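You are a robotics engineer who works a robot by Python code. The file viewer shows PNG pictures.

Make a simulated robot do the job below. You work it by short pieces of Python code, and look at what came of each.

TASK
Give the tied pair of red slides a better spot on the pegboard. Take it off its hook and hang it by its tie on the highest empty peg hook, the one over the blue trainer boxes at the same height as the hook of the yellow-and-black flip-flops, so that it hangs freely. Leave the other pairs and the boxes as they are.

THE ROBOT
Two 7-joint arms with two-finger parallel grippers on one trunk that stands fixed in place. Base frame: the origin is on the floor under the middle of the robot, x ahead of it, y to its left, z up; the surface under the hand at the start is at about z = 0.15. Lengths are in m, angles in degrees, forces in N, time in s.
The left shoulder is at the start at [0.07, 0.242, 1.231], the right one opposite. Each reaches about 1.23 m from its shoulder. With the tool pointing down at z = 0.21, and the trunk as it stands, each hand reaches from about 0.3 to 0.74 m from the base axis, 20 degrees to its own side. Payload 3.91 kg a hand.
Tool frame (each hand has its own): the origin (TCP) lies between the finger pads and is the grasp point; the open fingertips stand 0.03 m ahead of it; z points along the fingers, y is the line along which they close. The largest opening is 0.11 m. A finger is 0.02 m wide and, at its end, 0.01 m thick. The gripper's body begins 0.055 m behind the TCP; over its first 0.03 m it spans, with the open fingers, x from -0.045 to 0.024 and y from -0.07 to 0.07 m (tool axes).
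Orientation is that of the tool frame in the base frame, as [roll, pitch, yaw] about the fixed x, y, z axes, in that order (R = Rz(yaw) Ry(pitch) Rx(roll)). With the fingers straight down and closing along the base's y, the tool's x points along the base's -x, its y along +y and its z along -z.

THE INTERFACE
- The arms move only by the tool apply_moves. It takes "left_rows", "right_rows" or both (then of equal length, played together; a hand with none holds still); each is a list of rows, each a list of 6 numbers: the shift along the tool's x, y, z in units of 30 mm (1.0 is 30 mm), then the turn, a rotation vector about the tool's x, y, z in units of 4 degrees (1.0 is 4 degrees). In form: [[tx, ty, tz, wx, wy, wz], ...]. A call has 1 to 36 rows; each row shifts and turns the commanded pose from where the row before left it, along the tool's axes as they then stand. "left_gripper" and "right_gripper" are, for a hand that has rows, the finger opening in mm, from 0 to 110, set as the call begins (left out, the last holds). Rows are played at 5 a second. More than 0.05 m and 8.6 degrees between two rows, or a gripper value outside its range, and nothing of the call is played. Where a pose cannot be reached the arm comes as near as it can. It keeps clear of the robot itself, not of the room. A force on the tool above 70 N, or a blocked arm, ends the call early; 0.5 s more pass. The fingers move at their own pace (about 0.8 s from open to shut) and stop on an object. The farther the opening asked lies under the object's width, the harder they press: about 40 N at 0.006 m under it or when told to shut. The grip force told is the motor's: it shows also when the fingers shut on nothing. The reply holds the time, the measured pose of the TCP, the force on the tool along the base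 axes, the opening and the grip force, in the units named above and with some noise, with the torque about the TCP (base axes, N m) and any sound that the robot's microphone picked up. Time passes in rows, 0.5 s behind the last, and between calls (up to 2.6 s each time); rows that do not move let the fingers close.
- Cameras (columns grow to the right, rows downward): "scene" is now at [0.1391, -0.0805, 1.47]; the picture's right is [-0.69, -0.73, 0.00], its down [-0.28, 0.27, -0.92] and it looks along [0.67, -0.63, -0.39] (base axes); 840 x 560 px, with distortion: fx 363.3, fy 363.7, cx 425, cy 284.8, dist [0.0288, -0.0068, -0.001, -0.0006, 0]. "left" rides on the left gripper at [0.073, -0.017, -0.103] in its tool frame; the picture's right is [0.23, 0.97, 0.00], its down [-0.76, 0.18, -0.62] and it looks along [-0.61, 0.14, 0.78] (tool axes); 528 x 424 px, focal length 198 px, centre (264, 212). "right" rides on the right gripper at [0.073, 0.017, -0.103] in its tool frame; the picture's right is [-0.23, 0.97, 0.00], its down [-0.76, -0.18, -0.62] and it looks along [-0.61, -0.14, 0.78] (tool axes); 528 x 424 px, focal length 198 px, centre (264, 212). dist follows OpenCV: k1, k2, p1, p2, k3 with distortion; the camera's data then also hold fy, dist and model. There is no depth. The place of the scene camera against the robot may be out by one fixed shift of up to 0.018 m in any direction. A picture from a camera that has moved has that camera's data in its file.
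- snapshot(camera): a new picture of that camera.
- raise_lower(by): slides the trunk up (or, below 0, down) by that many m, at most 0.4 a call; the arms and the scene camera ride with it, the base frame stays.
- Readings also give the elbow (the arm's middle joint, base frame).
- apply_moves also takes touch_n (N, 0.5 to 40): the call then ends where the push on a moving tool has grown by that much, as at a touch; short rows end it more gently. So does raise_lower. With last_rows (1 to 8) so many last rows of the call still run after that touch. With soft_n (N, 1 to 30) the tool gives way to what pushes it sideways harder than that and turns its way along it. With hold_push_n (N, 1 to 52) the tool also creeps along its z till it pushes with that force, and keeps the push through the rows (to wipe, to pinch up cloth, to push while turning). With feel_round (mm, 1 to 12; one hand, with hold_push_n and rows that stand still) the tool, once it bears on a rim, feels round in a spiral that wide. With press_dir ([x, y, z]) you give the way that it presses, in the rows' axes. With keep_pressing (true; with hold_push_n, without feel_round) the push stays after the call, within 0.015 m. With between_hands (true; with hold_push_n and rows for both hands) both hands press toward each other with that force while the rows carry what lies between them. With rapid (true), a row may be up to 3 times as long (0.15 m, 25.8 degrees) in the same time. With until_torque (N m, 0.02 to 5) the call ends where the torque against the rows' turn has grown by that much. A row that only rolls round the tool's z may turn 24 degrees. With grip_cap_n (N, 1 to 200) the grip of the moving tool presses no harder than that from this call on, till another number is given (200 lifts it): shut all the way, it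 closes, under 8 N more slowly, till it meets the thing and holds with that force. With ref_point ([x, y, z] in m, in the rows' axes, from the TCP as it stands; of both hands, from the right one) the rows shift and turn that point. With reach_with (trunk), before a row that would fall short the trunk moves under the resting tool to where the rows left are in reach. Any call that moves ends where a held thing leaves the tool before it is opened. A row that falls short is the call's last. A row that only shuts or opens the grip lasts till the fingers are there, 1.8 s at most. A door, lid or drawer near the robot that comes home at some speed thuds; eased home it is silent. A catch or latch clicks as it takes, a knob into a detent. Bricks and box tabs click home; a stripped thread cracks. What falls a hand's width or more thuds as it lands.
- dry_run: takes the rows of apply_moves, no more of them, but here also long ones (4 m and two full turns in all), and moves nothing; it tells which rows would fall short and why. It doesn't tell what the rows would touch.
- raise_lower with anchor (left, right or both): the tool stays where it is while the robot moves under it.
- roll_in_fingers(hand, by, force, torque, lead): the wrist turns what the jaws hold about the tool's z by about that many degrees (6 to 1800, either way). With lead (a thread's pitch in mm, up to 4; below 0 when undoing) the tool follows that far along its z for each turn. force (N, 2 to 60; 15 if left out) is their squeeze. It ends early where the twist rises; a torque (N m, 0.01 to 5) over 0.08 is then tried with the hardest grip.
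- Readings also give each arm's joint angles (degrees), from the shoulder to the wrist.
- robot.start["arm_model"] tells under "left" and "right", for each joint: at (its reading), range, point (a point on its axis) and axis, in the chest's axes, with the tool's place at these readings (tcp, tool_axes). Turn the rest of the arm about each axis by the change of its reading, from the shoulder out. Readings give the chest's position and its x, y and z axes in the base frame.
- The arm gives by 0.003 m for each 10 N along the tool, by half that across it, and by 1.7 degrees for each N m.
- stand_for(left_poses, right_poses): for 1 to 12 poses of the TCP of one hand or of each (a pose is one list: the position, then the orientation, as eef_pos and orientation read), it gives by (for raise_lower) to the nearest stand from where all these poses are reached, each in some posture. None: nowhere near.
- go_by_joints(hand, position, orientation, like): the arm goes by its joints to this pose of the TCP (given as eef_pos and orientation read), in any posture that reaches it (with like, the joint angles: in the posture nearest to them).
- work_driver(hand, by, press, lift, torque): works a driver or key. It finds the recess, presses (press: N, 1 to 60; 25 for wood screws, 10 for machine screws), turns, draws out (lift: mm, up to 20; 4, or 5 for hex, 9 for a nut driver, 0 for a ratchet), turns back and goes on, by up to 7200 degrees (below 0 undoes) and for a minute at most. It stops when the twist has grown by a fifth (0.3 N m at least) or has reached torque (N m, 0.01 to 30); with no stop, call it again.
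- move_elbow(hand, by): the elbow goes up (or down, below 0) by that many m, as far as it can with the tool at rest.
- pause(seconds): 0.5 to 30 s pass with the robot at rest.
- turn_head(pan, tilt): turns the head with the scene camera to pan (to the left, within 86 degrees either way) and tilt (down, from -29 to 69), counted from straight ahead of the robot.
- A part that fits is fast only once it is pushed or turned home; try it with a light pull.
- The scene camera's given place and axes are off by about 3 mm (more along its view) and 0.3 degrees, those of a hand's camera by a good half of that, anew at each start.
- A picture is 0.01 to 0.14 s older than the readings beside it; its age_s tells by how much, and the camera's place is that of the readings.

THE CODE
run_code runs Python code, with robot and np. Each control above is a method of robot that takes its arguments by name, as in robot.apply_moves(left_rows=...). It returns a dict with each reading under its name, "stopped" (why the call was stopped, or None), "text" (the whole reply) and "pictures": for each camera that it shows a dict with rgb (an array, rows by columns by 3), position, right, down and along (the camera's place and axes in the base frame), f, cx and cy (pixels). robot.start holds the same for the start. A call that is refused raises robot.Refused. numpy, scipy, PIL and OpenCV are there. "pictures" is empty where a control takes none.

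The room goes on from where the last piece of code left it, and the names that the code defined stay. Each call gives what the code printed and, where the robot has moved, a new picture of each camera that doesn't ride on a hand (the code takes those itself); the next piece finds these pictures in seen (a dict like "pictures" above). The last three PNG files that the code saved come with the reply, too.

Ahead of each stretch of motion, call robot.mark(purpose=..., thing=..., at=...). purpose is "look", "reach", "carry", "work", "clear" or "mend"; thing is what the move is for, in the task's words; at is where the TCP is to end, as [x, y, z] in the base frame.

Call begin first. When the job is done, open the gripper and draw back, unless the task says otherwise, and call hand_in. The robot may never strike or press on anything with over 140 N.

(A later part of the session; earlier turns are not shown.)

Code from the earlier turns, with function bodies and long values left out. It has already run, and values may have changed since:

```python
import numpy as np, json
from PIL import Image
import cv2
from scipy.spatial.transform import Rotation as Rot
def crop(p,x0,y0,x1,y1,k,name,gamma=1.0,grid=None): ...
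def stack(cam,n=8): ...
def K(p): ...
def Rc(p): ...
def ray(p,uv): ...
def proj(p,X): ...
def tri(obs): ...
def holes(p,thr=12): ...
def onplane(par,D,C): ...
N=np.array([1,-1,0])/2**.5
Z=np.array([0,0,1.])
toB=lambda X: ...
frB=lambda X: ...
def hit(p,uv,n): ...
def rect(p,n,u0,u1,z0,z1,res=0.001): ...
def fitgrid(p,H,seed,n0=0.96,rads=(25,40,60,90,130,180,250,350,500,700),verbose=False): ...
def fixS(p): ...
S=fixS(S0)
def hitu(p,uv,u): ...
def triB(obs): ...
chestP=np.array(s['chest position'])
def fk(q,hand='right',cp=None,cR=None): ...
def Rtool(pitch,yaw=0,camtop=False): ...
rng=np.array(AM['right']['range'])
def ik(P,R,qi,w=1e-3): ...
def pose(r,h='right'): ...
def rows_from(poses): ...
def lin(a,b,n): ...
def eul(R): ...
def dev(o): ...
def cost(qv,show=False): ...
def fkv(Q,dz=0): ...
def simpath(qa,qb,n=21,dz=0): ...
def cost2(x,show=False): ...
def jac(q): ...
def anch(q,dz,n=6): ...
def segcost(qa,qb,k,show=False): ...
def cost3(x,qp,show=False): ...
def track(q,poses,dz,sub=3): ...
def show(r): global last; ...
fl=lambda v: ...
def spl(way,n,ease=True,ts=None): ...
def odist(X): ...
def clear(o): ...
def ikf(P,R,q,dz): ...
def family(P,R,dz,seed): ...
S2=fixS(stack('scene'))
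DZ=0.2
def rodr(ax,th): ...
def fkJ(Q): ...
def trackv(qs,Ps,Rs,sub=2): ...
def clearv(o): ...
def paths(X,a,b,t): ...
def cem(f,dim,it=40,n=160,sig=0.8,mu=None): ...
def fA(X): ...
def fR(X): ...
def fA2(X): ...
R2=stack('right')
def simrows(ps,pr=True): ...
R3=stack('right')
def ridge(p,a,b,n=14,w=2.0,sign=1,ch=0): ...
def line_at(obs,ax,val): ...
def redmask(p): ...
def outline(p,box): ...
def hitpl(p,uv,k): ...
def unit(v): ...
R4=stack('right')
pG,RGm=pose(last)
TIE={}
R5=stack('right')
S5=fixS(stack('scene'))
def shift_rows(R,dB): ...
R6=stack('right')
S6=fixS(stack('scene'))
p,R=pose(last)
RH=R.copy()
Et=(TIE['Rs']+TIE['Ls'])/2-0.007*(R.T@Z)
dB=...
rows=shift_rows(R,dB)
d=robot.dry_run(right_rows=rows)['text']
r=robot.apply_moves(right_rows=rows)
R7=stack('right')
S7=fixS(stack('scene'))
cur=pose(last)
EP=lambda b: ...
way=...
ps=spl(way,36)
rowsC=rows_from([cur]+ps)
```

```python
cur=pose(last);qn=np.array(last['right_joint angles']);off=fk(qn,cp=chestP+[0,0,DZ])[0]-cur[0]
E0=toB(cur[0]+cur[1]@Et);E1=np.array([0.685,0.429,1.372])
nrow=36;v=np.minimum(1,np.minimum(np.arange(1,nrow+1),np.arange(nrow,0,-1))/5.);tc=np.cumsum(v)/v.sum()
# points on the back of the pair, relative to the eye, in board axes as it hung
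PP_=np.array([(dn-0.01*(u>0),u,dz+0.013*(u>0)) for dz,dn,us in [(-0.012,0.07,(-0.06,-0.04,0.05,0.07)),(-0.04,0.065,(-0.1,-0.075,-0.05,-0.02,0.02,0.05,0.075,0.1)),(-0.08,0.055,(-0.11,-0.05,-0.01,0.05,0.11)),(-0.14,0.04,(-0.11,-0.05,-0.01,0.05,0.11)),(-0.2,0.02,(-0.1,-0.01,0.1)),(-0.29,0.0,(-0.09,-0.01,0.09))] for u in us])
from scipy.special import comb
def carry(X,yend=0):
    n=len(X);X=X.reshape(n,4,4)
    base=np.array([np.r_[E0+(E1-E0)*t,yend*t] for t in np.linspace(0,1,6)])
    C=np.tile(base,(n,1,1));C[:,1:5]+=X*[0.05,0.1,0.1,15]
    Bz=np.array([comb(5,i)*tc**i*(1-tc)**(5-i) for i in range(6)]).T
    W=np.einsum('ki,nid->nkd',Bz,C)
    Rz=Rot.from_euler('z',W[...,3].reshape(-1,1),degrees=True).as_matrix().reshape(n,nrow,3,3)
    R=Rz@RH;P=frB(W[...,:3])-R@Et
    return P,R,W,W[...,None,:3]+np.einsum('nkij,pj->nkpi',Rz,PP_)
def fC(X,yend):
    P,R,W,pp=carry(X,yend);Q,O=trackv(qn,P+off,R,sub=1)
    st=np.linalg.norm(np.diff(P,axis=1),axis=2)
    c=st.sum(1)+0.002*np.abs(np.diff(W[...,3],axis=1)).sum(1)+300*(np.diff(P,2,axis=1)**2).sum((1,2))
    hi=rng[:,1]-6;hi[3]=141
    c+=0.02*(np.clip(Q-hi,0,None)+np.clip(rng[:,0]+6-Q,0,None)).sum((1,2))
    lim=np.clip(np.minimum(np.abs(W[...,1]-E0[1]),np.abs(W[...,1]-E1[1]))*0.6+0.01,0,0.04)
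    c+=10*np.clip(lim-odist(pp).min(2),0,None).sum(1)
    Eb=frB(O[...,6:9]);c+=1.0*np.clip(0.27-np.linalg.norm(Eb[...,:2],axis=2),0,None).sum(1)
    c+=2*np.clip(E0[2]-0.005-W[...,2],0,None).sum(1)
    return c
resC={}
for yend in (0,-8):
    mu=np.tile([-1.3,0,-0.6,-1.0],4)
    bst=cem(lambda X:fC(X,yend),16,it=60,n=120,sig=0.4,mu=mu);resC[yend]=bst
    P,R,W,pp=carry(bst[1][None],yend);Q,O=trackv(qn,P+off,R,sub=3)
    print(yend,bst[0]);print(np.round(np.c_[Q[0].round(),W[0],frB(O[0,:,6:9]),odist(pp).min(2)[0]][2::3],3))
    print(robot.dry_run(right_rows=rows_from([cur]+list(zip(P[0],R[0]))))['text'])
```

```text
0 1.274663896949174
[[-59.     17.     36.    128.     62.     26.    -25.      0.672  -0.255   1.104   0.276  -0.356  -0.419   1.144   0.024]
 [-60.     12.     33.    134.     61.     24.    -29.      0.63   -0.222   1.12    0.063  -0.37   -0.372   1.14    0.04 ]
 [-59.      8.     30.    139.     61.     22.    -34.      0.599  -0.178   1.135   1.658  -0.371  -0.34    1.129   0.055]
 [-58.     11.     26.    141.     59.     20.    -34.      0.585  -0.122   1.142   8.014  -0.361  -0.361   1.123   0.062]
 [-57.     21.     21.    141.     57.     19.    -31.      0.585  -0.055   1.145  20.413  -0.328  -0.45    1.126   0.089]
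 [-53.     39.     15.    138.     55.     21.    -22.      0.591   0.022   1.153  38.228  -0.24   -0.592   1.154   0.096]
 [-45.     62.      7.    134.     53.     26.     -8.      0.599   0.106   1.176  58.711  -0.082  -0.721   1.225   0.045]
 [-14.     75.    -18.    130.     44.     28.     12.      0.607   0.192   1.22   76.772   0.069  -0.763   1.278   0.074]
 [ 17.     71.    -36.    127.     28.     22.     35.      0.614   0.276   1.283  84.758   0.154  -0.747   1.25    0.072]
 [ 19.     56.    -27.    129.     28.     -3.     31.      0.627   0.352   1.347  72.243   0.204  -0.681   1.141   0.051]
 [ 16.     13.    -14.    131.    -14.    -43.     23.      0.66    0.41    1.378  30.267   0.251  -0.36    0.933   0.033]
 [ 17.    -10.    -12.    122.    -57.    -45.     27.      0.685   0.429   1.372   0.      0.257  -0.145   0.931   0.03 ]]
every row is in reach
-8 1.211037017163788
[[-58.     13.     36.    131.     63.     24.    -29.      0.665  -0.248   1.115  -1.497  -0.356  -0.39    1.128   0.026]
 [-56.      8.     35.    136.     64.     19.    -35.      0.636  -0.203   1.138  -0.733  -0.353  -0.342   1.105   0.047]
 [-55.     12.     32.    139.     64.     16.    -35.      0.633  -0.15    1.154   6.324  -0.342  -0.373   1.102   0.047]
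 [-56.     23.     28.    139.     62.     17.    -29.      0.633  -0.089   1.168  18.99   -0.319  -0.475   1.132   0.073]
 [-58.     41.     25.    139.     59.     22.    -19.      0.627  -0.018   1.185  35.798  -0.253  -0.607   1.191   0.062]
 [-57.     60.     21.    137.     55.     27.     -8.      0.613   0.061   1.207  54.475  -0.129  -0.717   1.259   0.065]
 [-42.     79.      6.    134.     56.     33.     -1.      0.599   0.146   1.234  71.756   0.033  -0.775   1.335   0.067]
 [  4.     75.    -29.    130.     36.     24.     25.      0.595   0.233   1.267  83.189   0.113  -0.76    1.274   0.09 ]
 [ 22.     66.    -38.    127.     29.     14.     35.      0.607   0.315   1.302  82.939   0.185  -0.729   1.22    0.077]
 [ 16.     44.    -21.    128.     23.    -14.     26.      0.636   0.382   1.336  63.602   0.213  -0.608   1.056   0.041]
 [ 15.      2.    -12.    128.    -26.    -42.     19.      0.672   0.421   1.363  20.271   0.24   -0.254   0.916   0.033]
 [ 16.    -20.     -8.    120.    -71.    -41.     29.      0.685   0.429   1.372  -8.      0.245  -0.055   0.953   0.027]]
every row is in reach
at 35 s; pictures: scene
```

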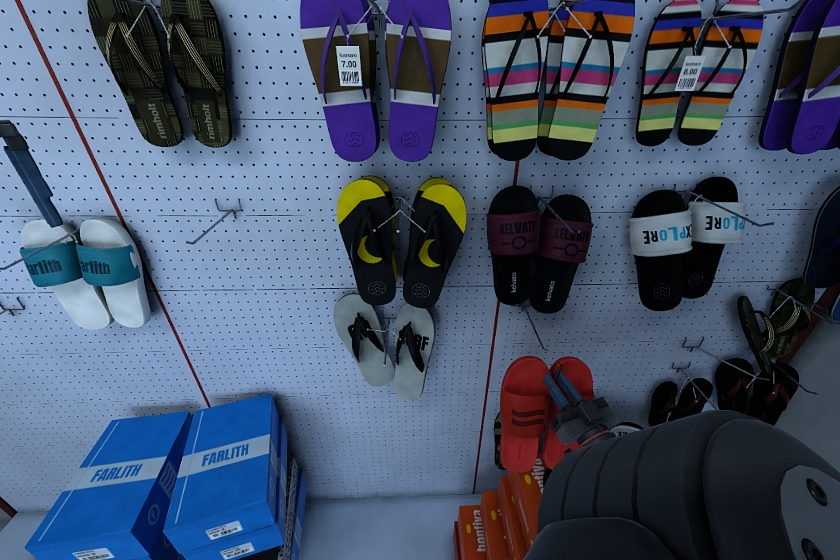

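```python
def EPy(b,yaw=0):
    R=Rot.from_euler('z',yaw,degrees=True).as_matrix()@RH;return (frB(b)-R@Et,R)
pts=[(0.652,-0.235,1.10),(0.635,-0.13,1.105),(0.635,0.06,1.14),(0.635,0.22,1.235),(0.638,0.34,1.32),(0.655,0.412,1.363),(0.685,0.429,1.372)]
var={}
for nm,ys in dict(zero=[0]*7,neg10=[-2,-7,-10,-10,-7,-2,0],neg19=[-3,-12,-19,-19,-12,-3,0],pos15=[2,9,15,15,9,2,0]).items():
    ps=spl([cur]+[EPy(b,y) for b,y in zip(pts,ys)],36);var[nm]=ps
    Q,O=simrows(ps,False);print(nm);print(np.round(np.c_[Q.round(),frB(O[:,6:9])],2)[5::5])
    print(robot.dry_run(right_rows=rows_from([cur]+ps))['text'])
```

```text
zero
[[-55.    10.    30.   133.    61.    22.   -34.    -0.34  -0.35   1.1 ]
 [-39.    -4.    25.   137.    60.     7.   -51.    -0.24  -0.22   0.99]
 [-25.   -20.    22.   138.    52.    -6.   -60.    -0.12  -0.07   0.95]
 [-13.   -34.    19.   139.    40.   -14.   -66.    -0.     0.05   0.98]
 [ -3.   -46.    16.   136.    28.   -18.   -71.     0.09   0.14   1.04]
 [  8.   -55.    14.   130.    18.   -16.   -75.     0.15   0.2    1.12]
 [ 22.   -56.    23.   122.    13.   -16.   -75.     0.22   0.2    1.15]]
every row is in reach
neg10
[[-51.     4.    31.   134.    63.    19.   -40.    -0.33  -0.3    1.07]
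 [-33.   -15.    28.   137.    60.     5.   -59.    -0.19  -0.12   0.97]
 [-22.   -28.    23.   137.    51.    -2.   -68.    -0.08   0.     0.97]
 [-12.   -41.    19.   137.    42.    -6.   -76.     0.02   0.1    1.01]
 [ -2.   -51.    16.   134.    33.    -8.   -82.     0.09   0.17   1.08]
 [  9.   -59.    16.   128.    25.   -11.   -87.     0.15   0.21   1.15]
 [ 24.   -59.    27.   122.    21.   -17.   -85.     0.22   0.21   1.17]]
every row is in reach
neg19
[[-48.     0.    32.   135.    64.    17.   -43.    -0.31  -0.27   1.05]
 [-29.   -22.    30.   137.    59.     5.   -64.    -0.15  -0.06   0.97]
 [-19.   -33.    24.   136.    50.     5.   -74.    -0.05   0.04   0.98]
 [-10.   -44.    18.   135.    43.     4.   -83.     0.03   0.12   1.03]
 [ -1.   -52.    15.   132.    36.     2.   -90.     0.1    0.18   1.09]
 [  9.   -60.    16.   127.    31.    -7.   -95.     0.15   0.22   1.16]
 [ 26.   -60.    29.   122.    26.   -17.   -91.     0.22   0.22   1.19]]
every row is in reach
pos15
[[-59.    16.    29.   132.    58.    26.   -28.    -0.35  -0.41   1.14]
 [-46.    13.    22.   135.    58.    14.   -37.    -0.29  -0.38   1.05]
 [-31.    -1.    19.   138.    54.    -5.   -47.    -0.18  -0.24   0.95]
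 [-17.   -18.    16.   140.    41.   -21.   -49.    -0.05  -0.09   0.92]
 [ -4.   -32.    13.   138.    25.   -28.   -52.     0.07   0.03   0.96]
 [  6.   -48.    10.   131.     8.   -22.   -58.     0.15   0.15   1.07]
 [ 20.   -53.    19.   122.     0.   -15.   -59.     0.22   0.18   1.12]]
every row is in reach
at 35 s; pictures: scene
```

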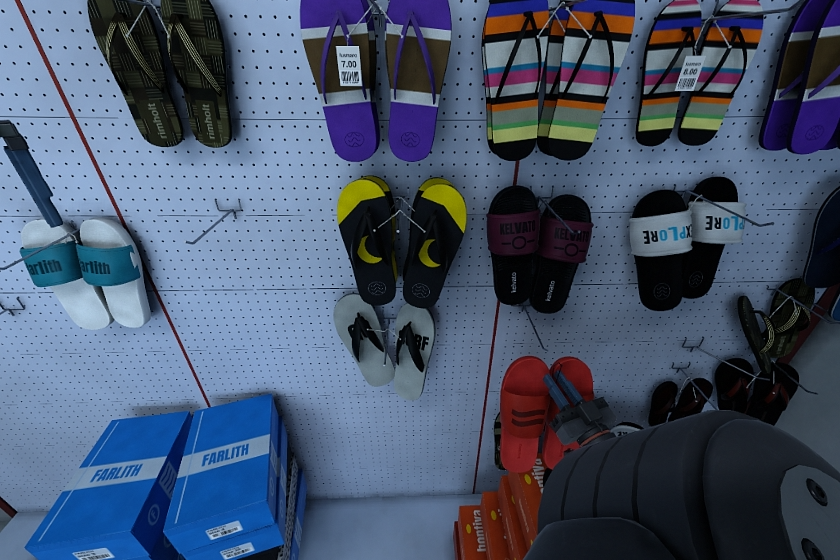

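```python
ps=var['zero']
print(np.round([odist(toB(p+R@Et)+PP_).min() for p,R in ps],3))
robot.mark(purpose='carry',thing='tied pair of red slides',at=fl(ps[-1][0]))
r=robot.apply_moves(right_rows=rows_from([cur]+ps));show(r)
R8=stack('right');S8=fixS(stack('scene'));crop(R8,140,30,400,280,4,'a.png',0.7,20);crop(S8,70,180,280,360,5,'b.png',0.6,10)
cur=pose(last);print(toB(cur[0]+cur[1]@Et))
```

```text
[0.021 0.02  0.02  0.02  0.021 0.022 0.023 0.025 0.027 0.042 0.064 0.071 0.068 0.071 0.07  0.073 0.065 0.064 0.072 0.076 0.079 0.079 0.08  0.088 0.094 0.093 0.093 0.092 0.09  0.075 0.066 0.058 0.051
 0.044 0.034 0.03 ]
stopped None t 38.6 B [ 0.6183 -0.0129  1.0851] z [0.9131 0.3264 0.2443] y [-0.3277  0.9441 -0.0365] F [ 0.6364 -0.2121 -3.7   ] T [-0.0071  0.0636  0.04  ] w 0.0181 12.6
 q [-35.2, -5.6, 20.9, 137.3, 79.9, 6.9, -75.9] elbow [-0.0076 -0.2945  0.9682] chest [0.0066, -0.0014, 1.4298] left [0.4709 0.4352 1.5333]
right hand out of reach, approached as far as the arm can row 14 (row 14: the arm would meet the robot's body; short by 0.024 m and 0.0 degrees)
right joints allow a turn about the tool's z of [250.0, 0.0]
[ 0.6341 -0.0045  1.1202]
at 39 s; pictures: scene, a.png, b.png
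```

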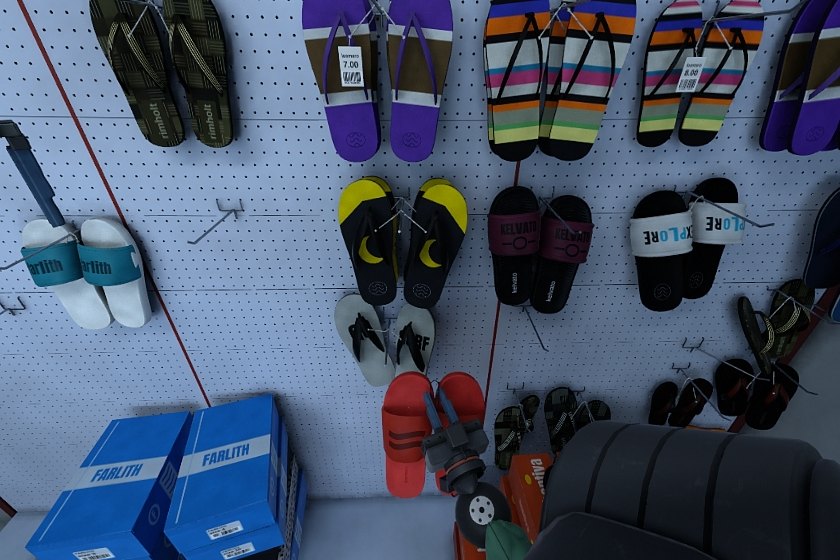

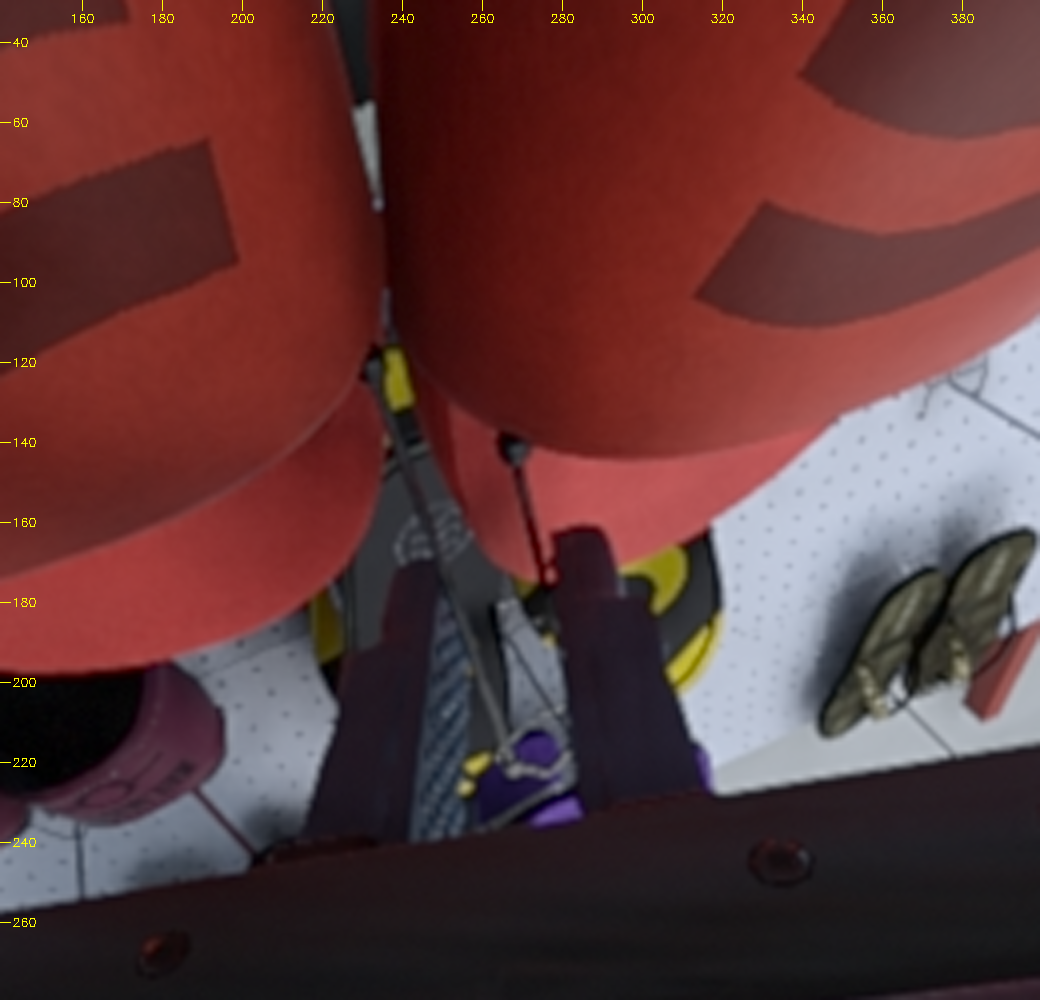

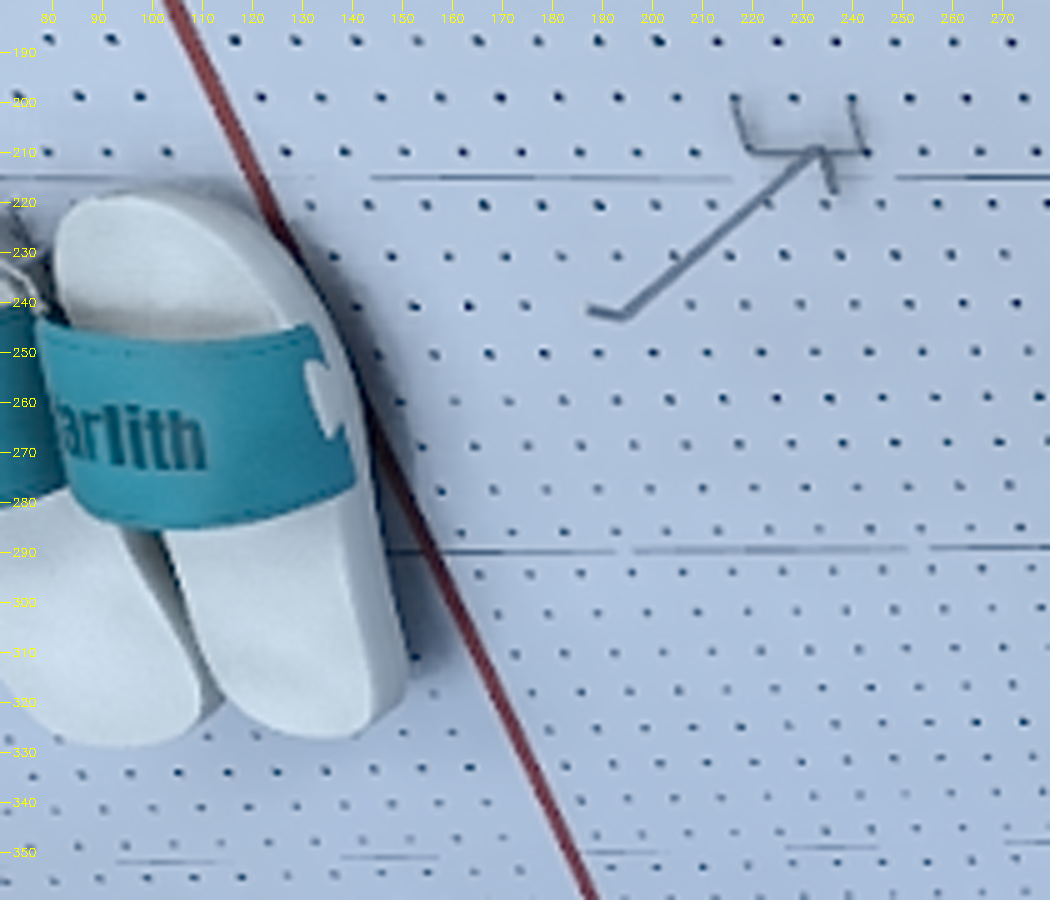

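```python
cur=pose(last);qn=np.array(last['right_joint angles']);Pn,Rn,_=fk(qn,cp=chestP+[0,0,DZ]);off=Pn-cur[0]
pts=[(0.635,0.1,1.165),(0.635,0.22,1.24),(0.638,0.34,1.32),(0.655,0.412,1.363),(0.685,0.429,1.372)]
ps=spl([cur]+[EPy(b) for b in pts],26)
qq=qn.copy();z0=fkv(qq[None],DZ)[0,8]
for i in range(30):
    v=np.linalg.svd(jac(qq))[2][-1];v*=np.sign(v[1])
    qq=ikf(Pn,Rn,qq+4*v,DZ)
    if i%3==2 and i>6:
        o=fkv(qq[None],DZ);print('start',qq.round(),'dz',round(o[0,8]-z0,3),frB(o[0,6:9]).round(2))
        Q,O=trackv(qq,np.array([[p+off for p,_ in ps]]),np.array([[r_ for _,r_ in ps]]),sub=3)
        print(np.round(np.c_[Q[0].round(),frB(O[0,:,6:9]),O[0,:,6]],2)[[8,13,18,25]])
```

```text
start [-41.  14.  11. 137.  92.  29. -81.] dz 0.042 [-0.24 -0.38  1.01]
[[ -21.     13.     -4.    139.    112.     39.   -117.     -0.09   -0.36    0.93    0.19]
 [  -7.     10.    -13.    138.    119.     47.   -132.      0.04   -0.33    0.9     0.26]
 [   6.      5.    -18.    133.    121.     53.   -141.      0.16   -0.27    0.9     0.31]
 [  19.      1.    -18.    123.    123.     55.   -145.      0.28   -0.24    0.93    0.37]]
start [-42.  22.   8. 137.  94.  37. -80.] dz 0.066 [-0.24 -0.45  1.04]
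[[ -21.     19.     -7.    139.    111.     45.   -113.     -0.08   -0.41    0.94    0.24]
 [  -6.     15.    -15.    138.    118.     52.   -129.      0.05   -0.37    0.9     0.3 ]
 [   8.      8.    -21.    133.    121.     57.   -139.      0.18   -0.31    0.9     0.34]
 [  21.      4.    -21.    123.    124.     58.   -142.      0.29   -0.27    0.94    0.4 ]]
start [-43.  30.   4. 137.  95.  46. -80.] dz 0.094 [-0.22 -0.51  1.06]
[[ -20.     25.    -10.    139.    111.     51.   -110.     -0.06   -0.46    0.95    0.28]
 [  -5.     19.    -18.    138.    118.     56.   -126.      0.06   -0.41    0.92    0.34]
 [   9.     12.    -23.    133.    121.     61.   -136.      0.19   -0.34    0.91    0.38]
 [  22.      8.    -23.    123.    124.     62.   -139.      0.3    -0.3     0.94    0.43]]
start [-43.  37.   0. 137.  97.  54. -78.] dz 0.124 [-0.2  -0.57  1.09]
[[ -18.     31.    -14.    139.    111.     57.   -107.     -0.04   -0.51    0.97    0.33]
 [  -3.     24.    -21.    138.    118.     61.   -123.      0.08   -0.45    0.93    0.38]
 [  11.     16.    -26.    133.    121.     65.   -133.      0.2    -0.38    0.92    0.41]
 [  24.     11.    -26.    123.    125.     65.   -137.      0.31   -0.33    0.96    0.46]]
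start [-43.  45.  -4. 137.  99.  62. -77.] dz 0.156 [-0.17 -0.62  1.13]
[[ -17.     36.    -17.    139.    111.     62.   -105.     -0.02   -0.55    0.99    0.37]
 [  -1.     28.    -24.    138.    118.     65.   -120.      0.1    -0.49    0.95    0.41]
 [  13.     20.    -29.    133.    122.     69.   -131.      0.22   -0.41    0.94    0.45]
 [  25.     14.    -29.    123.    126.     68.   -134.      0.33   -0.36    0.97    0.49]]
start [-42.  52.  -8. 137. 100.  70. -76.] dz 0.189 [-0.13 -0.67  1.16]
[[ -14.     41.    -21.    139.    112.     68.   -103.     -0.     -0.59    1.02    0.41]
 [   1.     32.    -27.    138.    118.     69.   -118.      0.11   -0.52    0.96    0.45]
 [  15.     23.    -32.    133.    122.     72.   -128.      0.23   -0.44    0.95    0.47]
 [  27.     17.    -31.    123.    127.     71.   -132.      0.34   -0.39    0.98    0.51]]
start [-40.  59. -13. 137. 102.  77. -74.] dz 0.22 [-0.08 -0.7   1.19]
[[ -12.     45.    -25.    139.    113.     72.   -101.      0.02   -0.61    1.04    0.45]
 [   3.     35.    -30.    138.    119.     73.   -116.      0.13   -0.54    0.98    0.47]
 [  17.     26.    -34.    133.    123.     75.   -127.      0.24   -0.46    0.97    0.5 ]
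 [  29.     20.    -34.    123.    127.     74.   -130.      0.34   -0.41    0.99    0.53]]
start [-36.  65. -20. 137. 104.  84. -73.] dz 0.249 [-0.04 -0.73  1.22]
[[  -9.     48.    -29.    139.    113.     76.    -99.      0.04   -0.64    1.06    0.48]
 [   6.     38.    -33.    138.    119.     76.   -114.      0.14   -0.56    1.      0.5 ]
 [  19.     28.    -36.    133.    124.     78.   -125.      0.26   -0.48    0.98    0.52]
 [  30.     22.    -36.    123.    128.     76.   -128.      0.35   -0.42    1.01    0.55]]
at 39 s; pictures: none, as the robot has not moved
```

```python
robot.mark(purpose='carry',thing='tied pair of red slides',at=fl(ps[-1][0]))
r=robot.move_elbow(hand='right',by=0.10);show(r)
assert 18<r['right_joint angles'][1]<45
cur=pose(last)
ps=spl([cur]+[EPy(b) for b in pts],26);rows=rows_from([cur]+ps)
d=robot.dry_run(right_rows=rows)['text'];print(d);assert d.startswith('every')
r=robot.apply_moves(right_rows=rows);show(r)
R9=stack('right');S9=fixS(stack('scene'));crop(R9,180,90,340,250,6,'a.png',0.7,10);crop(S9,110,180,260,330,7,'b.png',0.6,10)
cur=pose(last);print(toB(cur[0]+cur[1]@Et))
```

```text
stopped None t 41.2 B [ 0.6183 -0.013   1.0846] z [0.9137 0.3247 0.2443] y [-0.3261  0.9447 -0.0361] F [ 0.7778  0.2121 -2.7   ] T [-0.0566  0.0424  0.01  ] w 0.0181 13.0
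 q [-43.1, 30.8, 3.5, 137.4, 95.4, 46.9, -79.4] elbow [ 0.2098 -0.523   1.0681] chest [0.0058, -0.0022, 1.429] left [0.4711 0.4354 1.5332]
every row is in reach
stopped None t 47.4 B [0.6711 0.4192 1.3371] z [0.9151 0.3233 0.241 ] y [-0.3245  0.9452 -0.0356] F [ 0.0707 -0.3536 -2.8   ] T [-0.0495  0.0071 -0.01  ] w 0.0181 13.1
 q [22.1, 8.8, -23.8, 123.7, 124.8, 62.4, -139.3] elbow [ 0.4346 -0.0021  0.9449] chest [0.0131, 0.0013, 1.4297] left [0.4702 0.4365 1.5323]
right joints allow a turn about the tool's z of [60.0, -90.0]
[0.6871 0.4275 1.3722]
at 47 s; pictures: scene, a.png, b.png
```

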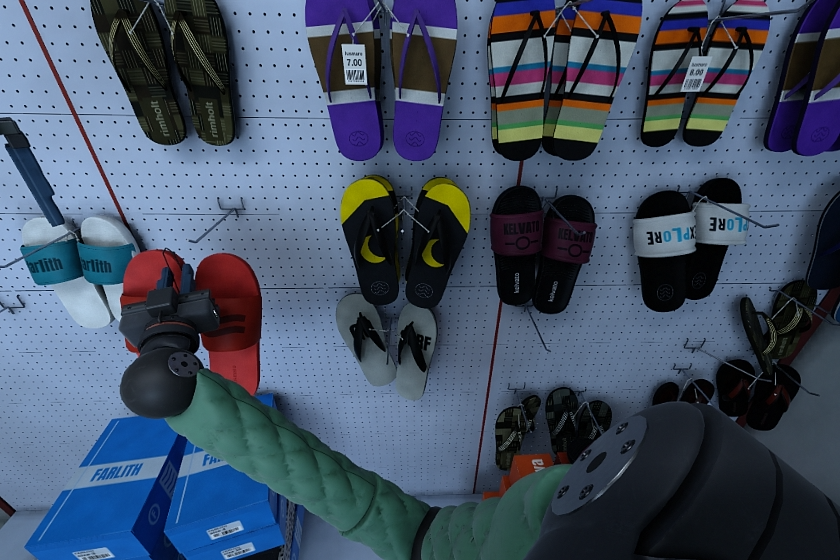

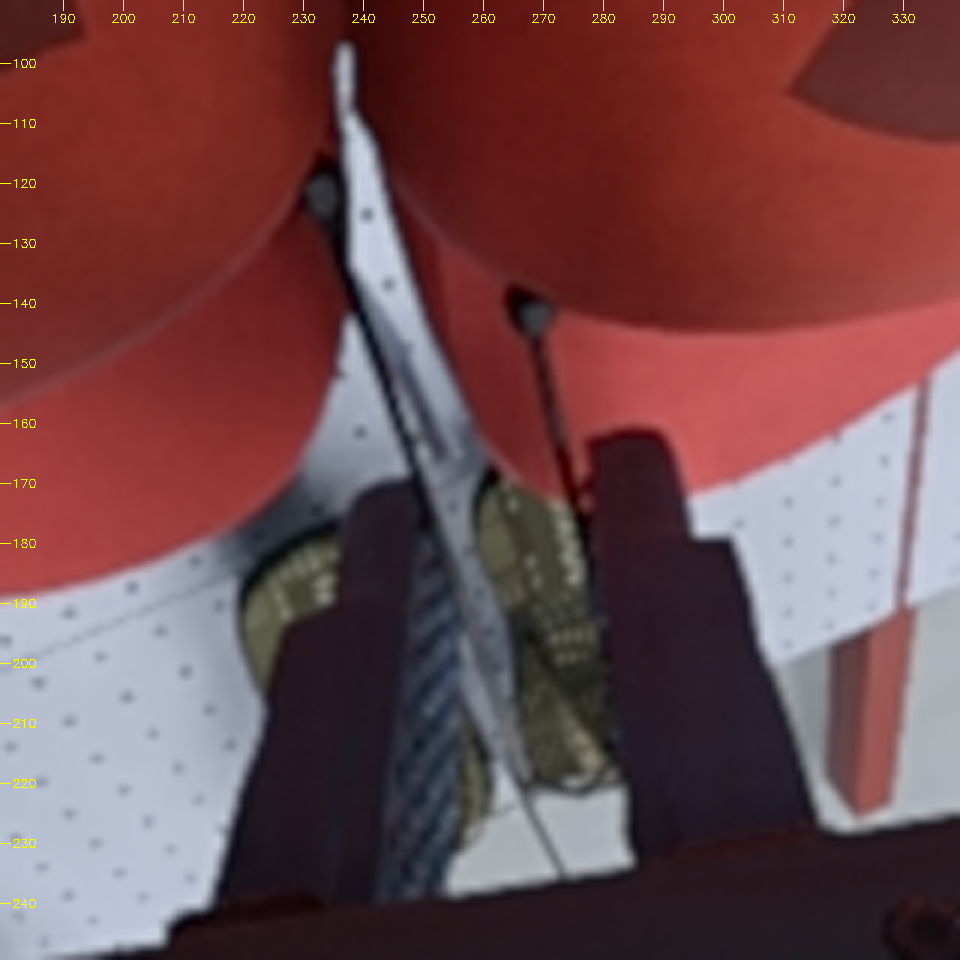

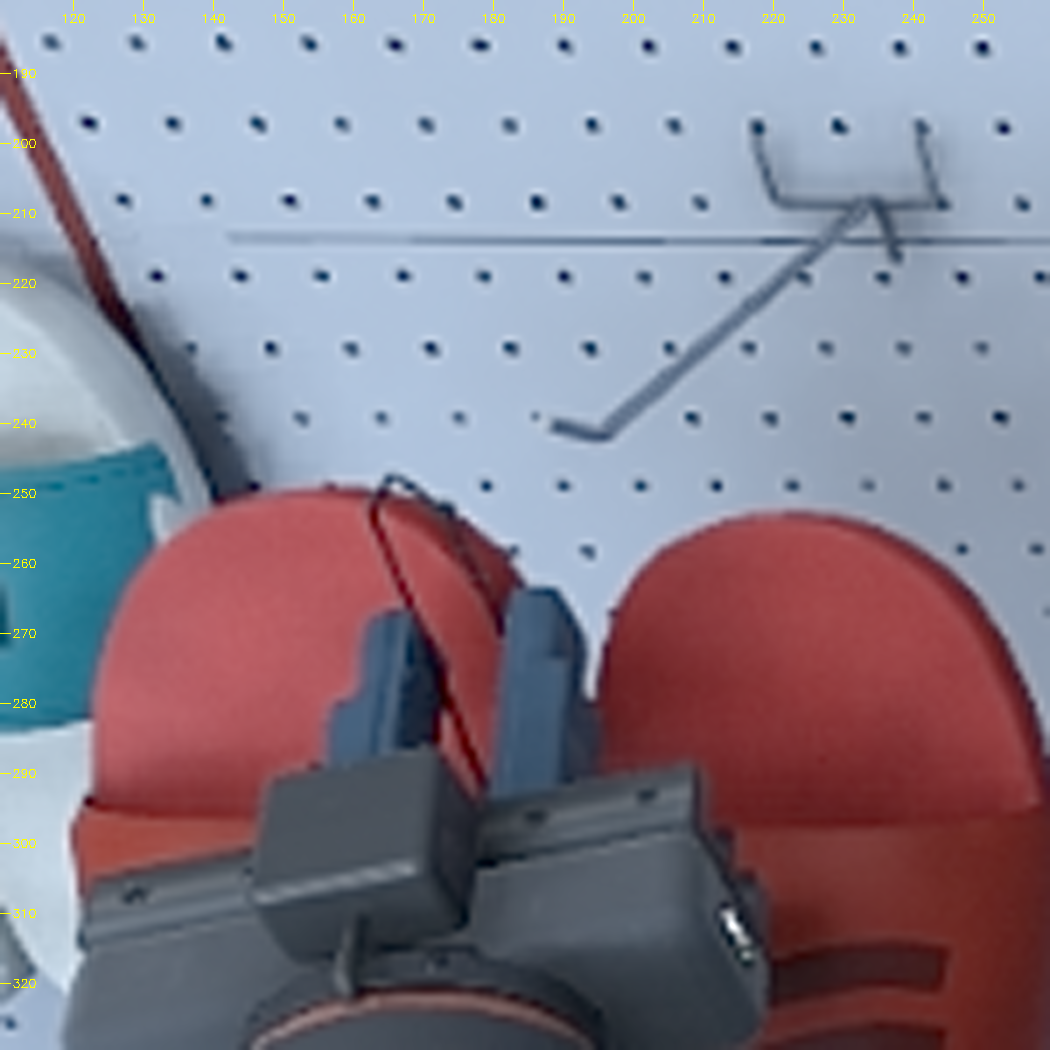

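```python
tip,e=triB([(R9,(254,166)),(S9,(187.5,240)),(S,(191,195.6)),(S2,(184.5,241))]);print('tip',tip,e)
print('tip2',triB([(R9,(254,166)),(S9,(187.5,240))]))
print('tip with side views',triB([(R9,(254,166)),(R2,(480.5,256.5)),(R8,(369.5,133.5))]))
print('bend',triB([(S9,(195.3,241.7)),(R9,(245.5,149)),(R2,(473.5,248))]))
for nm,a,b in [('Rs',(267.7,220.5),(173.3,252.5)),('top',(276,221.7),(165.7,247.8))]:
    print(nm,triB([(R9,a),(S9,b)]),'expected',toB(cur[0]+cur[1]@TIE[nm]),proj(S9,cur[0]+cur[1]@TIE[nm]))
print('Ls',proj(S9,cur[0]+cur[1]@TIE['Ls']),toB(cur[0]+cur[1]@TIE['Ls']))
def overlay(p,box,k,X,name,g=0.7):
    crop(p,*box,k,name,g,10);im=np.array(Image.open(name))
    for uv in proj(p,np.array(X)).reshape(-1,2):
        cv2.circle(im,(int((uv[0]-box[0]+.5)*k),int((uv[1]-box[1]+.5)*k)),3,(0,255,0),1)
    Image.fromarray(im).save(name)
E=cur[0]+cur[1]@Et
X=[E+N*d for d in np.arange(0,0.065,0.01)]+[cur[0]+cur[1]@TIE[k] for k in ('Rs','Ls','top')]
overlay(R9,(220,120,300,235),9,X,'a.png');overlay(S9,(150,225,215,285),15,X,'b.png')
```

```text
tip [0.7526 0.4318 1.3707] [array([-1.8, -0.1]), array([-0.3,  0. ]), array([0.2, 0.4]), array([-1.2, -0.4])]
tip2 (array([0.7525, 0.4325, 1.3709]), [array([-1.1, -0.2]), array([-0.8, -0.1])])
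tip with side views (array([0.8107, 0.4113, 1.365 ]), [array([-35.2, -24.4]), array([-32.7, -14.1]), array([37.8, 20.9])])
bend (array([0.7699, 0.4322, 1.3591]), [array([-1.1,  0.1]), array([-1.1, -1.2]), array([-0.4,  0.4])])
Rs (array([0.6882, 0.4195, 1.379 ]), [array([-1.5, -0.2]), array([-1.,  0.])]) expected [0.6872 0.4198 1.38  ] [171.5542 252.2489]
top (array([0.6885, 0.4273, 1.3871]), [array([-0.4, -0.1]), array([-0.3,  0. ])]) expected [0.6873 0.4268 1.3861] [165.4894 248.7374]
Ls [161.6685 253.1985] [0.687  0.4353 1.3784]
at 47 s; pictures: a.png, b.png
```

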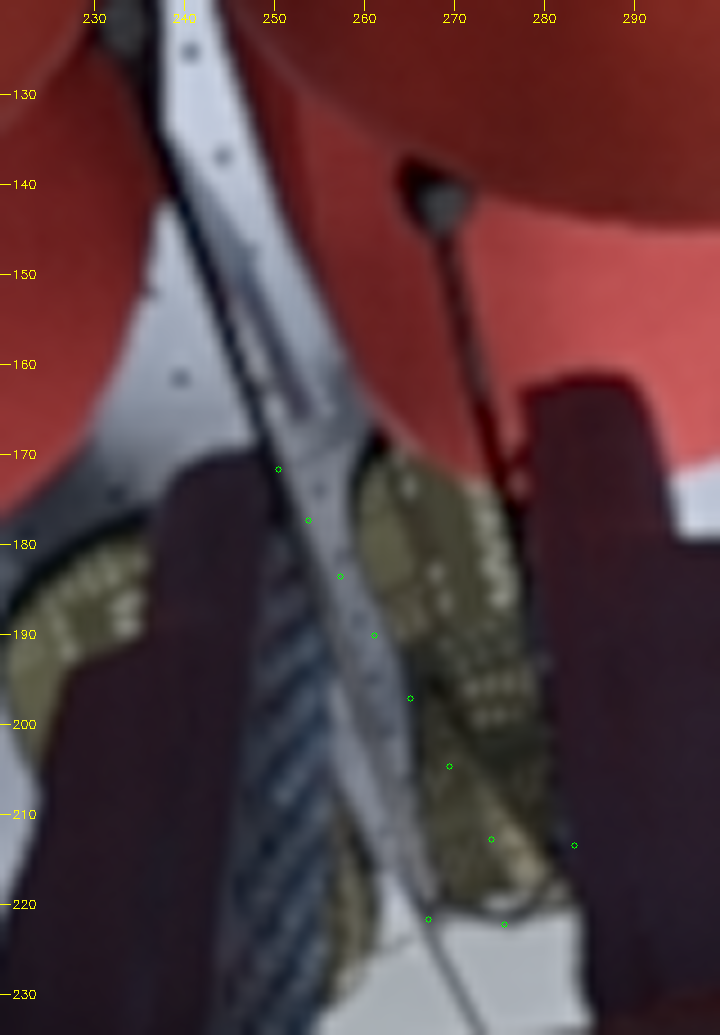

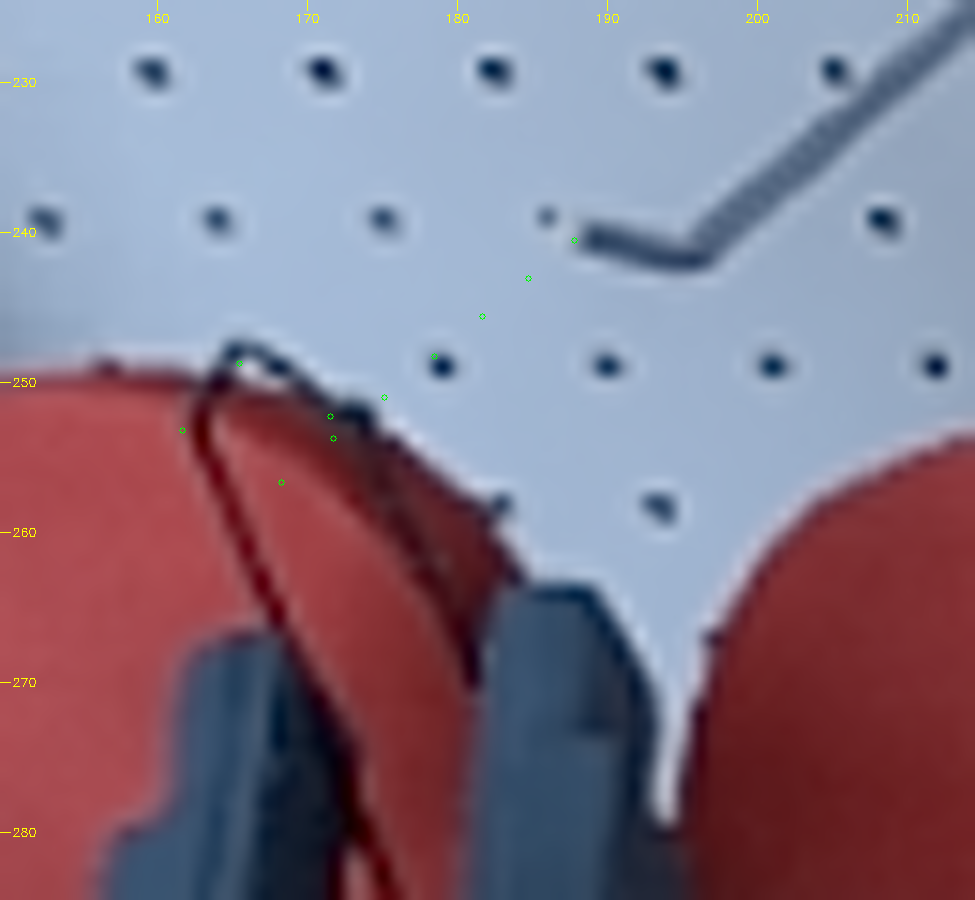

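```python
def goE(bs,n,**kw):
    cur=pose(last)
    way=[cur]+[(frB(b)-cur[1]@Et,cur[1]) for b in bs]
    ps=spl(way,n);rows=rows_from([cur]+ps)+[[0.]*6]*kw.pop('rest',0)
    robot.mark(purpose='carry',thing='tied pair of red slides',at=fl(ps[-1][0]))
    r=robot.apply_moves(right_rows=rows,**kw);show(r)
    c=pose(r);print('eye',toB(c[0]+c[1]@Et));return r
r=goE([(0.712,0.4322,1.371),(0.739,0.4332,1.3705)],8)
cur=pose(last);E=cur[0]+cur[1]@Et
R10=stack('right');S10=fixS(stack('scene'))
X=[E+N*d for d in np.arange(0,0.025,0.01)]+[cur[0]+cur[1]@TIE[k] for k in ('Rs','Ls','top')]
overlay(R10,(230,150,300,235),12,X,'a.png');overlay(S10,(165,215,225,275),15,X,'b.png')
print(proj(R10,frB((0.7525,0.4332,1.371))))
```

```text
stopped None t 49.4 B [0.7237 0.424  1.3339] z [0.9151 0.3233 0.241 ] y [-0.3245  0.9452 -0.0356] F [-0.6364 -1.0607 -3.2   ] T [-0.0212  0.0495 -0.03  ] w 0.0181 13.3
 q [24.3, 11.0, -21.2, 119.5, 127.6, 59.7, -137.1] elbow [ 0.4626 -0.01    0.9591] chest [0.0133, 0.0009, 1.4297] left [0.4704 0.4361 1.5324]
right joints allow a turn about the tool's z of [70.0, -90.0]
eye [0.7396 0.4323 1.369 ]
[268.2644 204.0734]
at 49 s; pictures: scene, a.png, b.png
```

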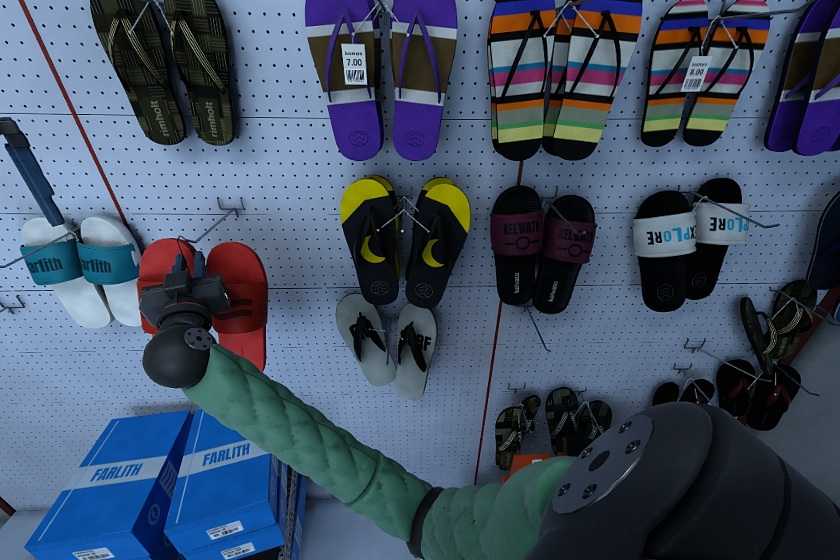

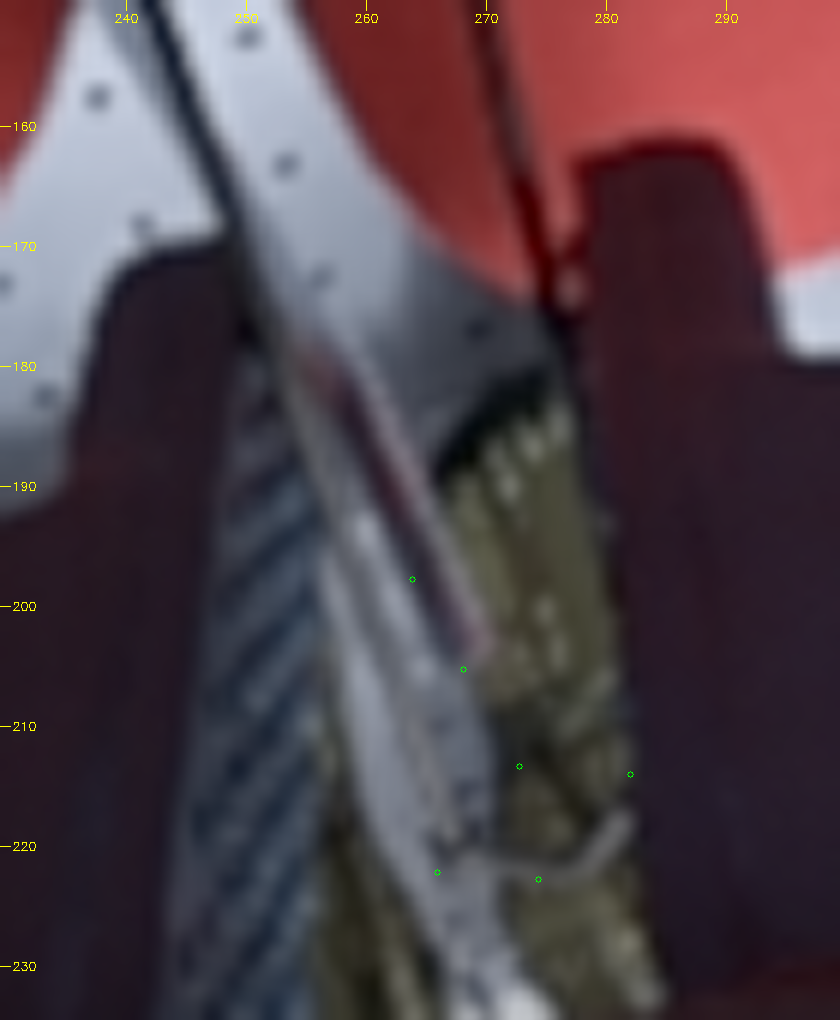

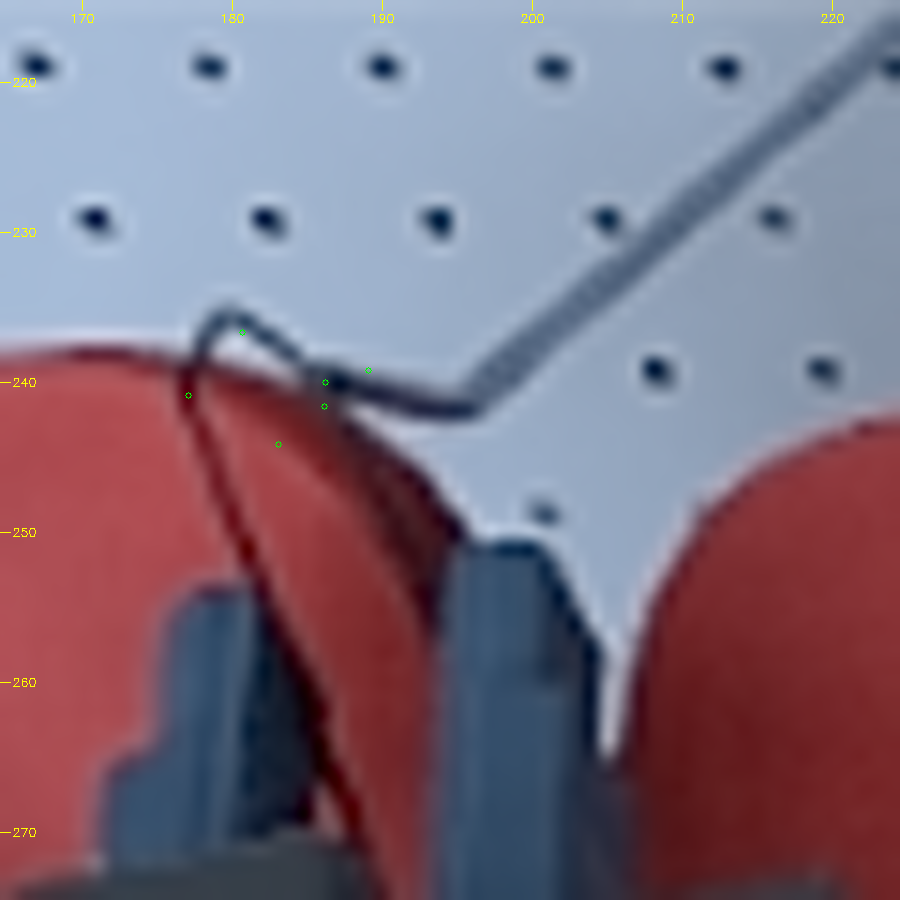

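```python
p,R=pose(last)
dB=[(0.003,0,0),(0.005,0,0),(0.005,0,-0.001),(0.005,0,-0.003),(0.005,0,-0.003),(0.005,0,-0.003),(0.005,0,-0.002)]+[(0.005,0,-0.0001)]*16+[(0.002,0,0)]+[(0,0,0)]*3
robot.mark(purpose='carry',thing='tied pair of red slides',at=fl(p+frB(np.sum(dB,0))))
r=robot.apply_moves(right_rows=shift_rows(R,dB),touch_n=3);show(r)
cur=pose(last);print('eye',toB(cur[0]+cur[1]@Et))
R11=stack('right');S11=fixS(stack('scene'));crop(R11,180,90,340,250,6,'a.png',0.7,10);crop(S11,165,185,285,290,9,'b.png',0.6,10)
```

```text
stopped None t 55.1 B [0.8391 0.4253 1.3205] z [0.9141 0.3247 0.2427] y [-0.3262  0.9446 -0.0354] F [-0.495  -0.2121 -3.    ] T [-0.0141  0.0283  0.01  ] w 0.0181 12.8
 q [27.9, 15.4, -16.0, 109.5, 132.2, 52.0, -132.2] elbow [ 0.5108 -0.0198  0.9845] chest [0.0151, 0.0, 1.4294] left [0.4705 0.4344 1.5323]
left_mean force [-0.07, -0.27, -0.09]
right_mean force [-0.17, 0.09, -2.88]
right joints allow a turn about the tool's z of [80.0, -100.0]
eye [0.8549 0.4335 1.3556]
at 55 s; pictures: scene, a.png, b.png
```

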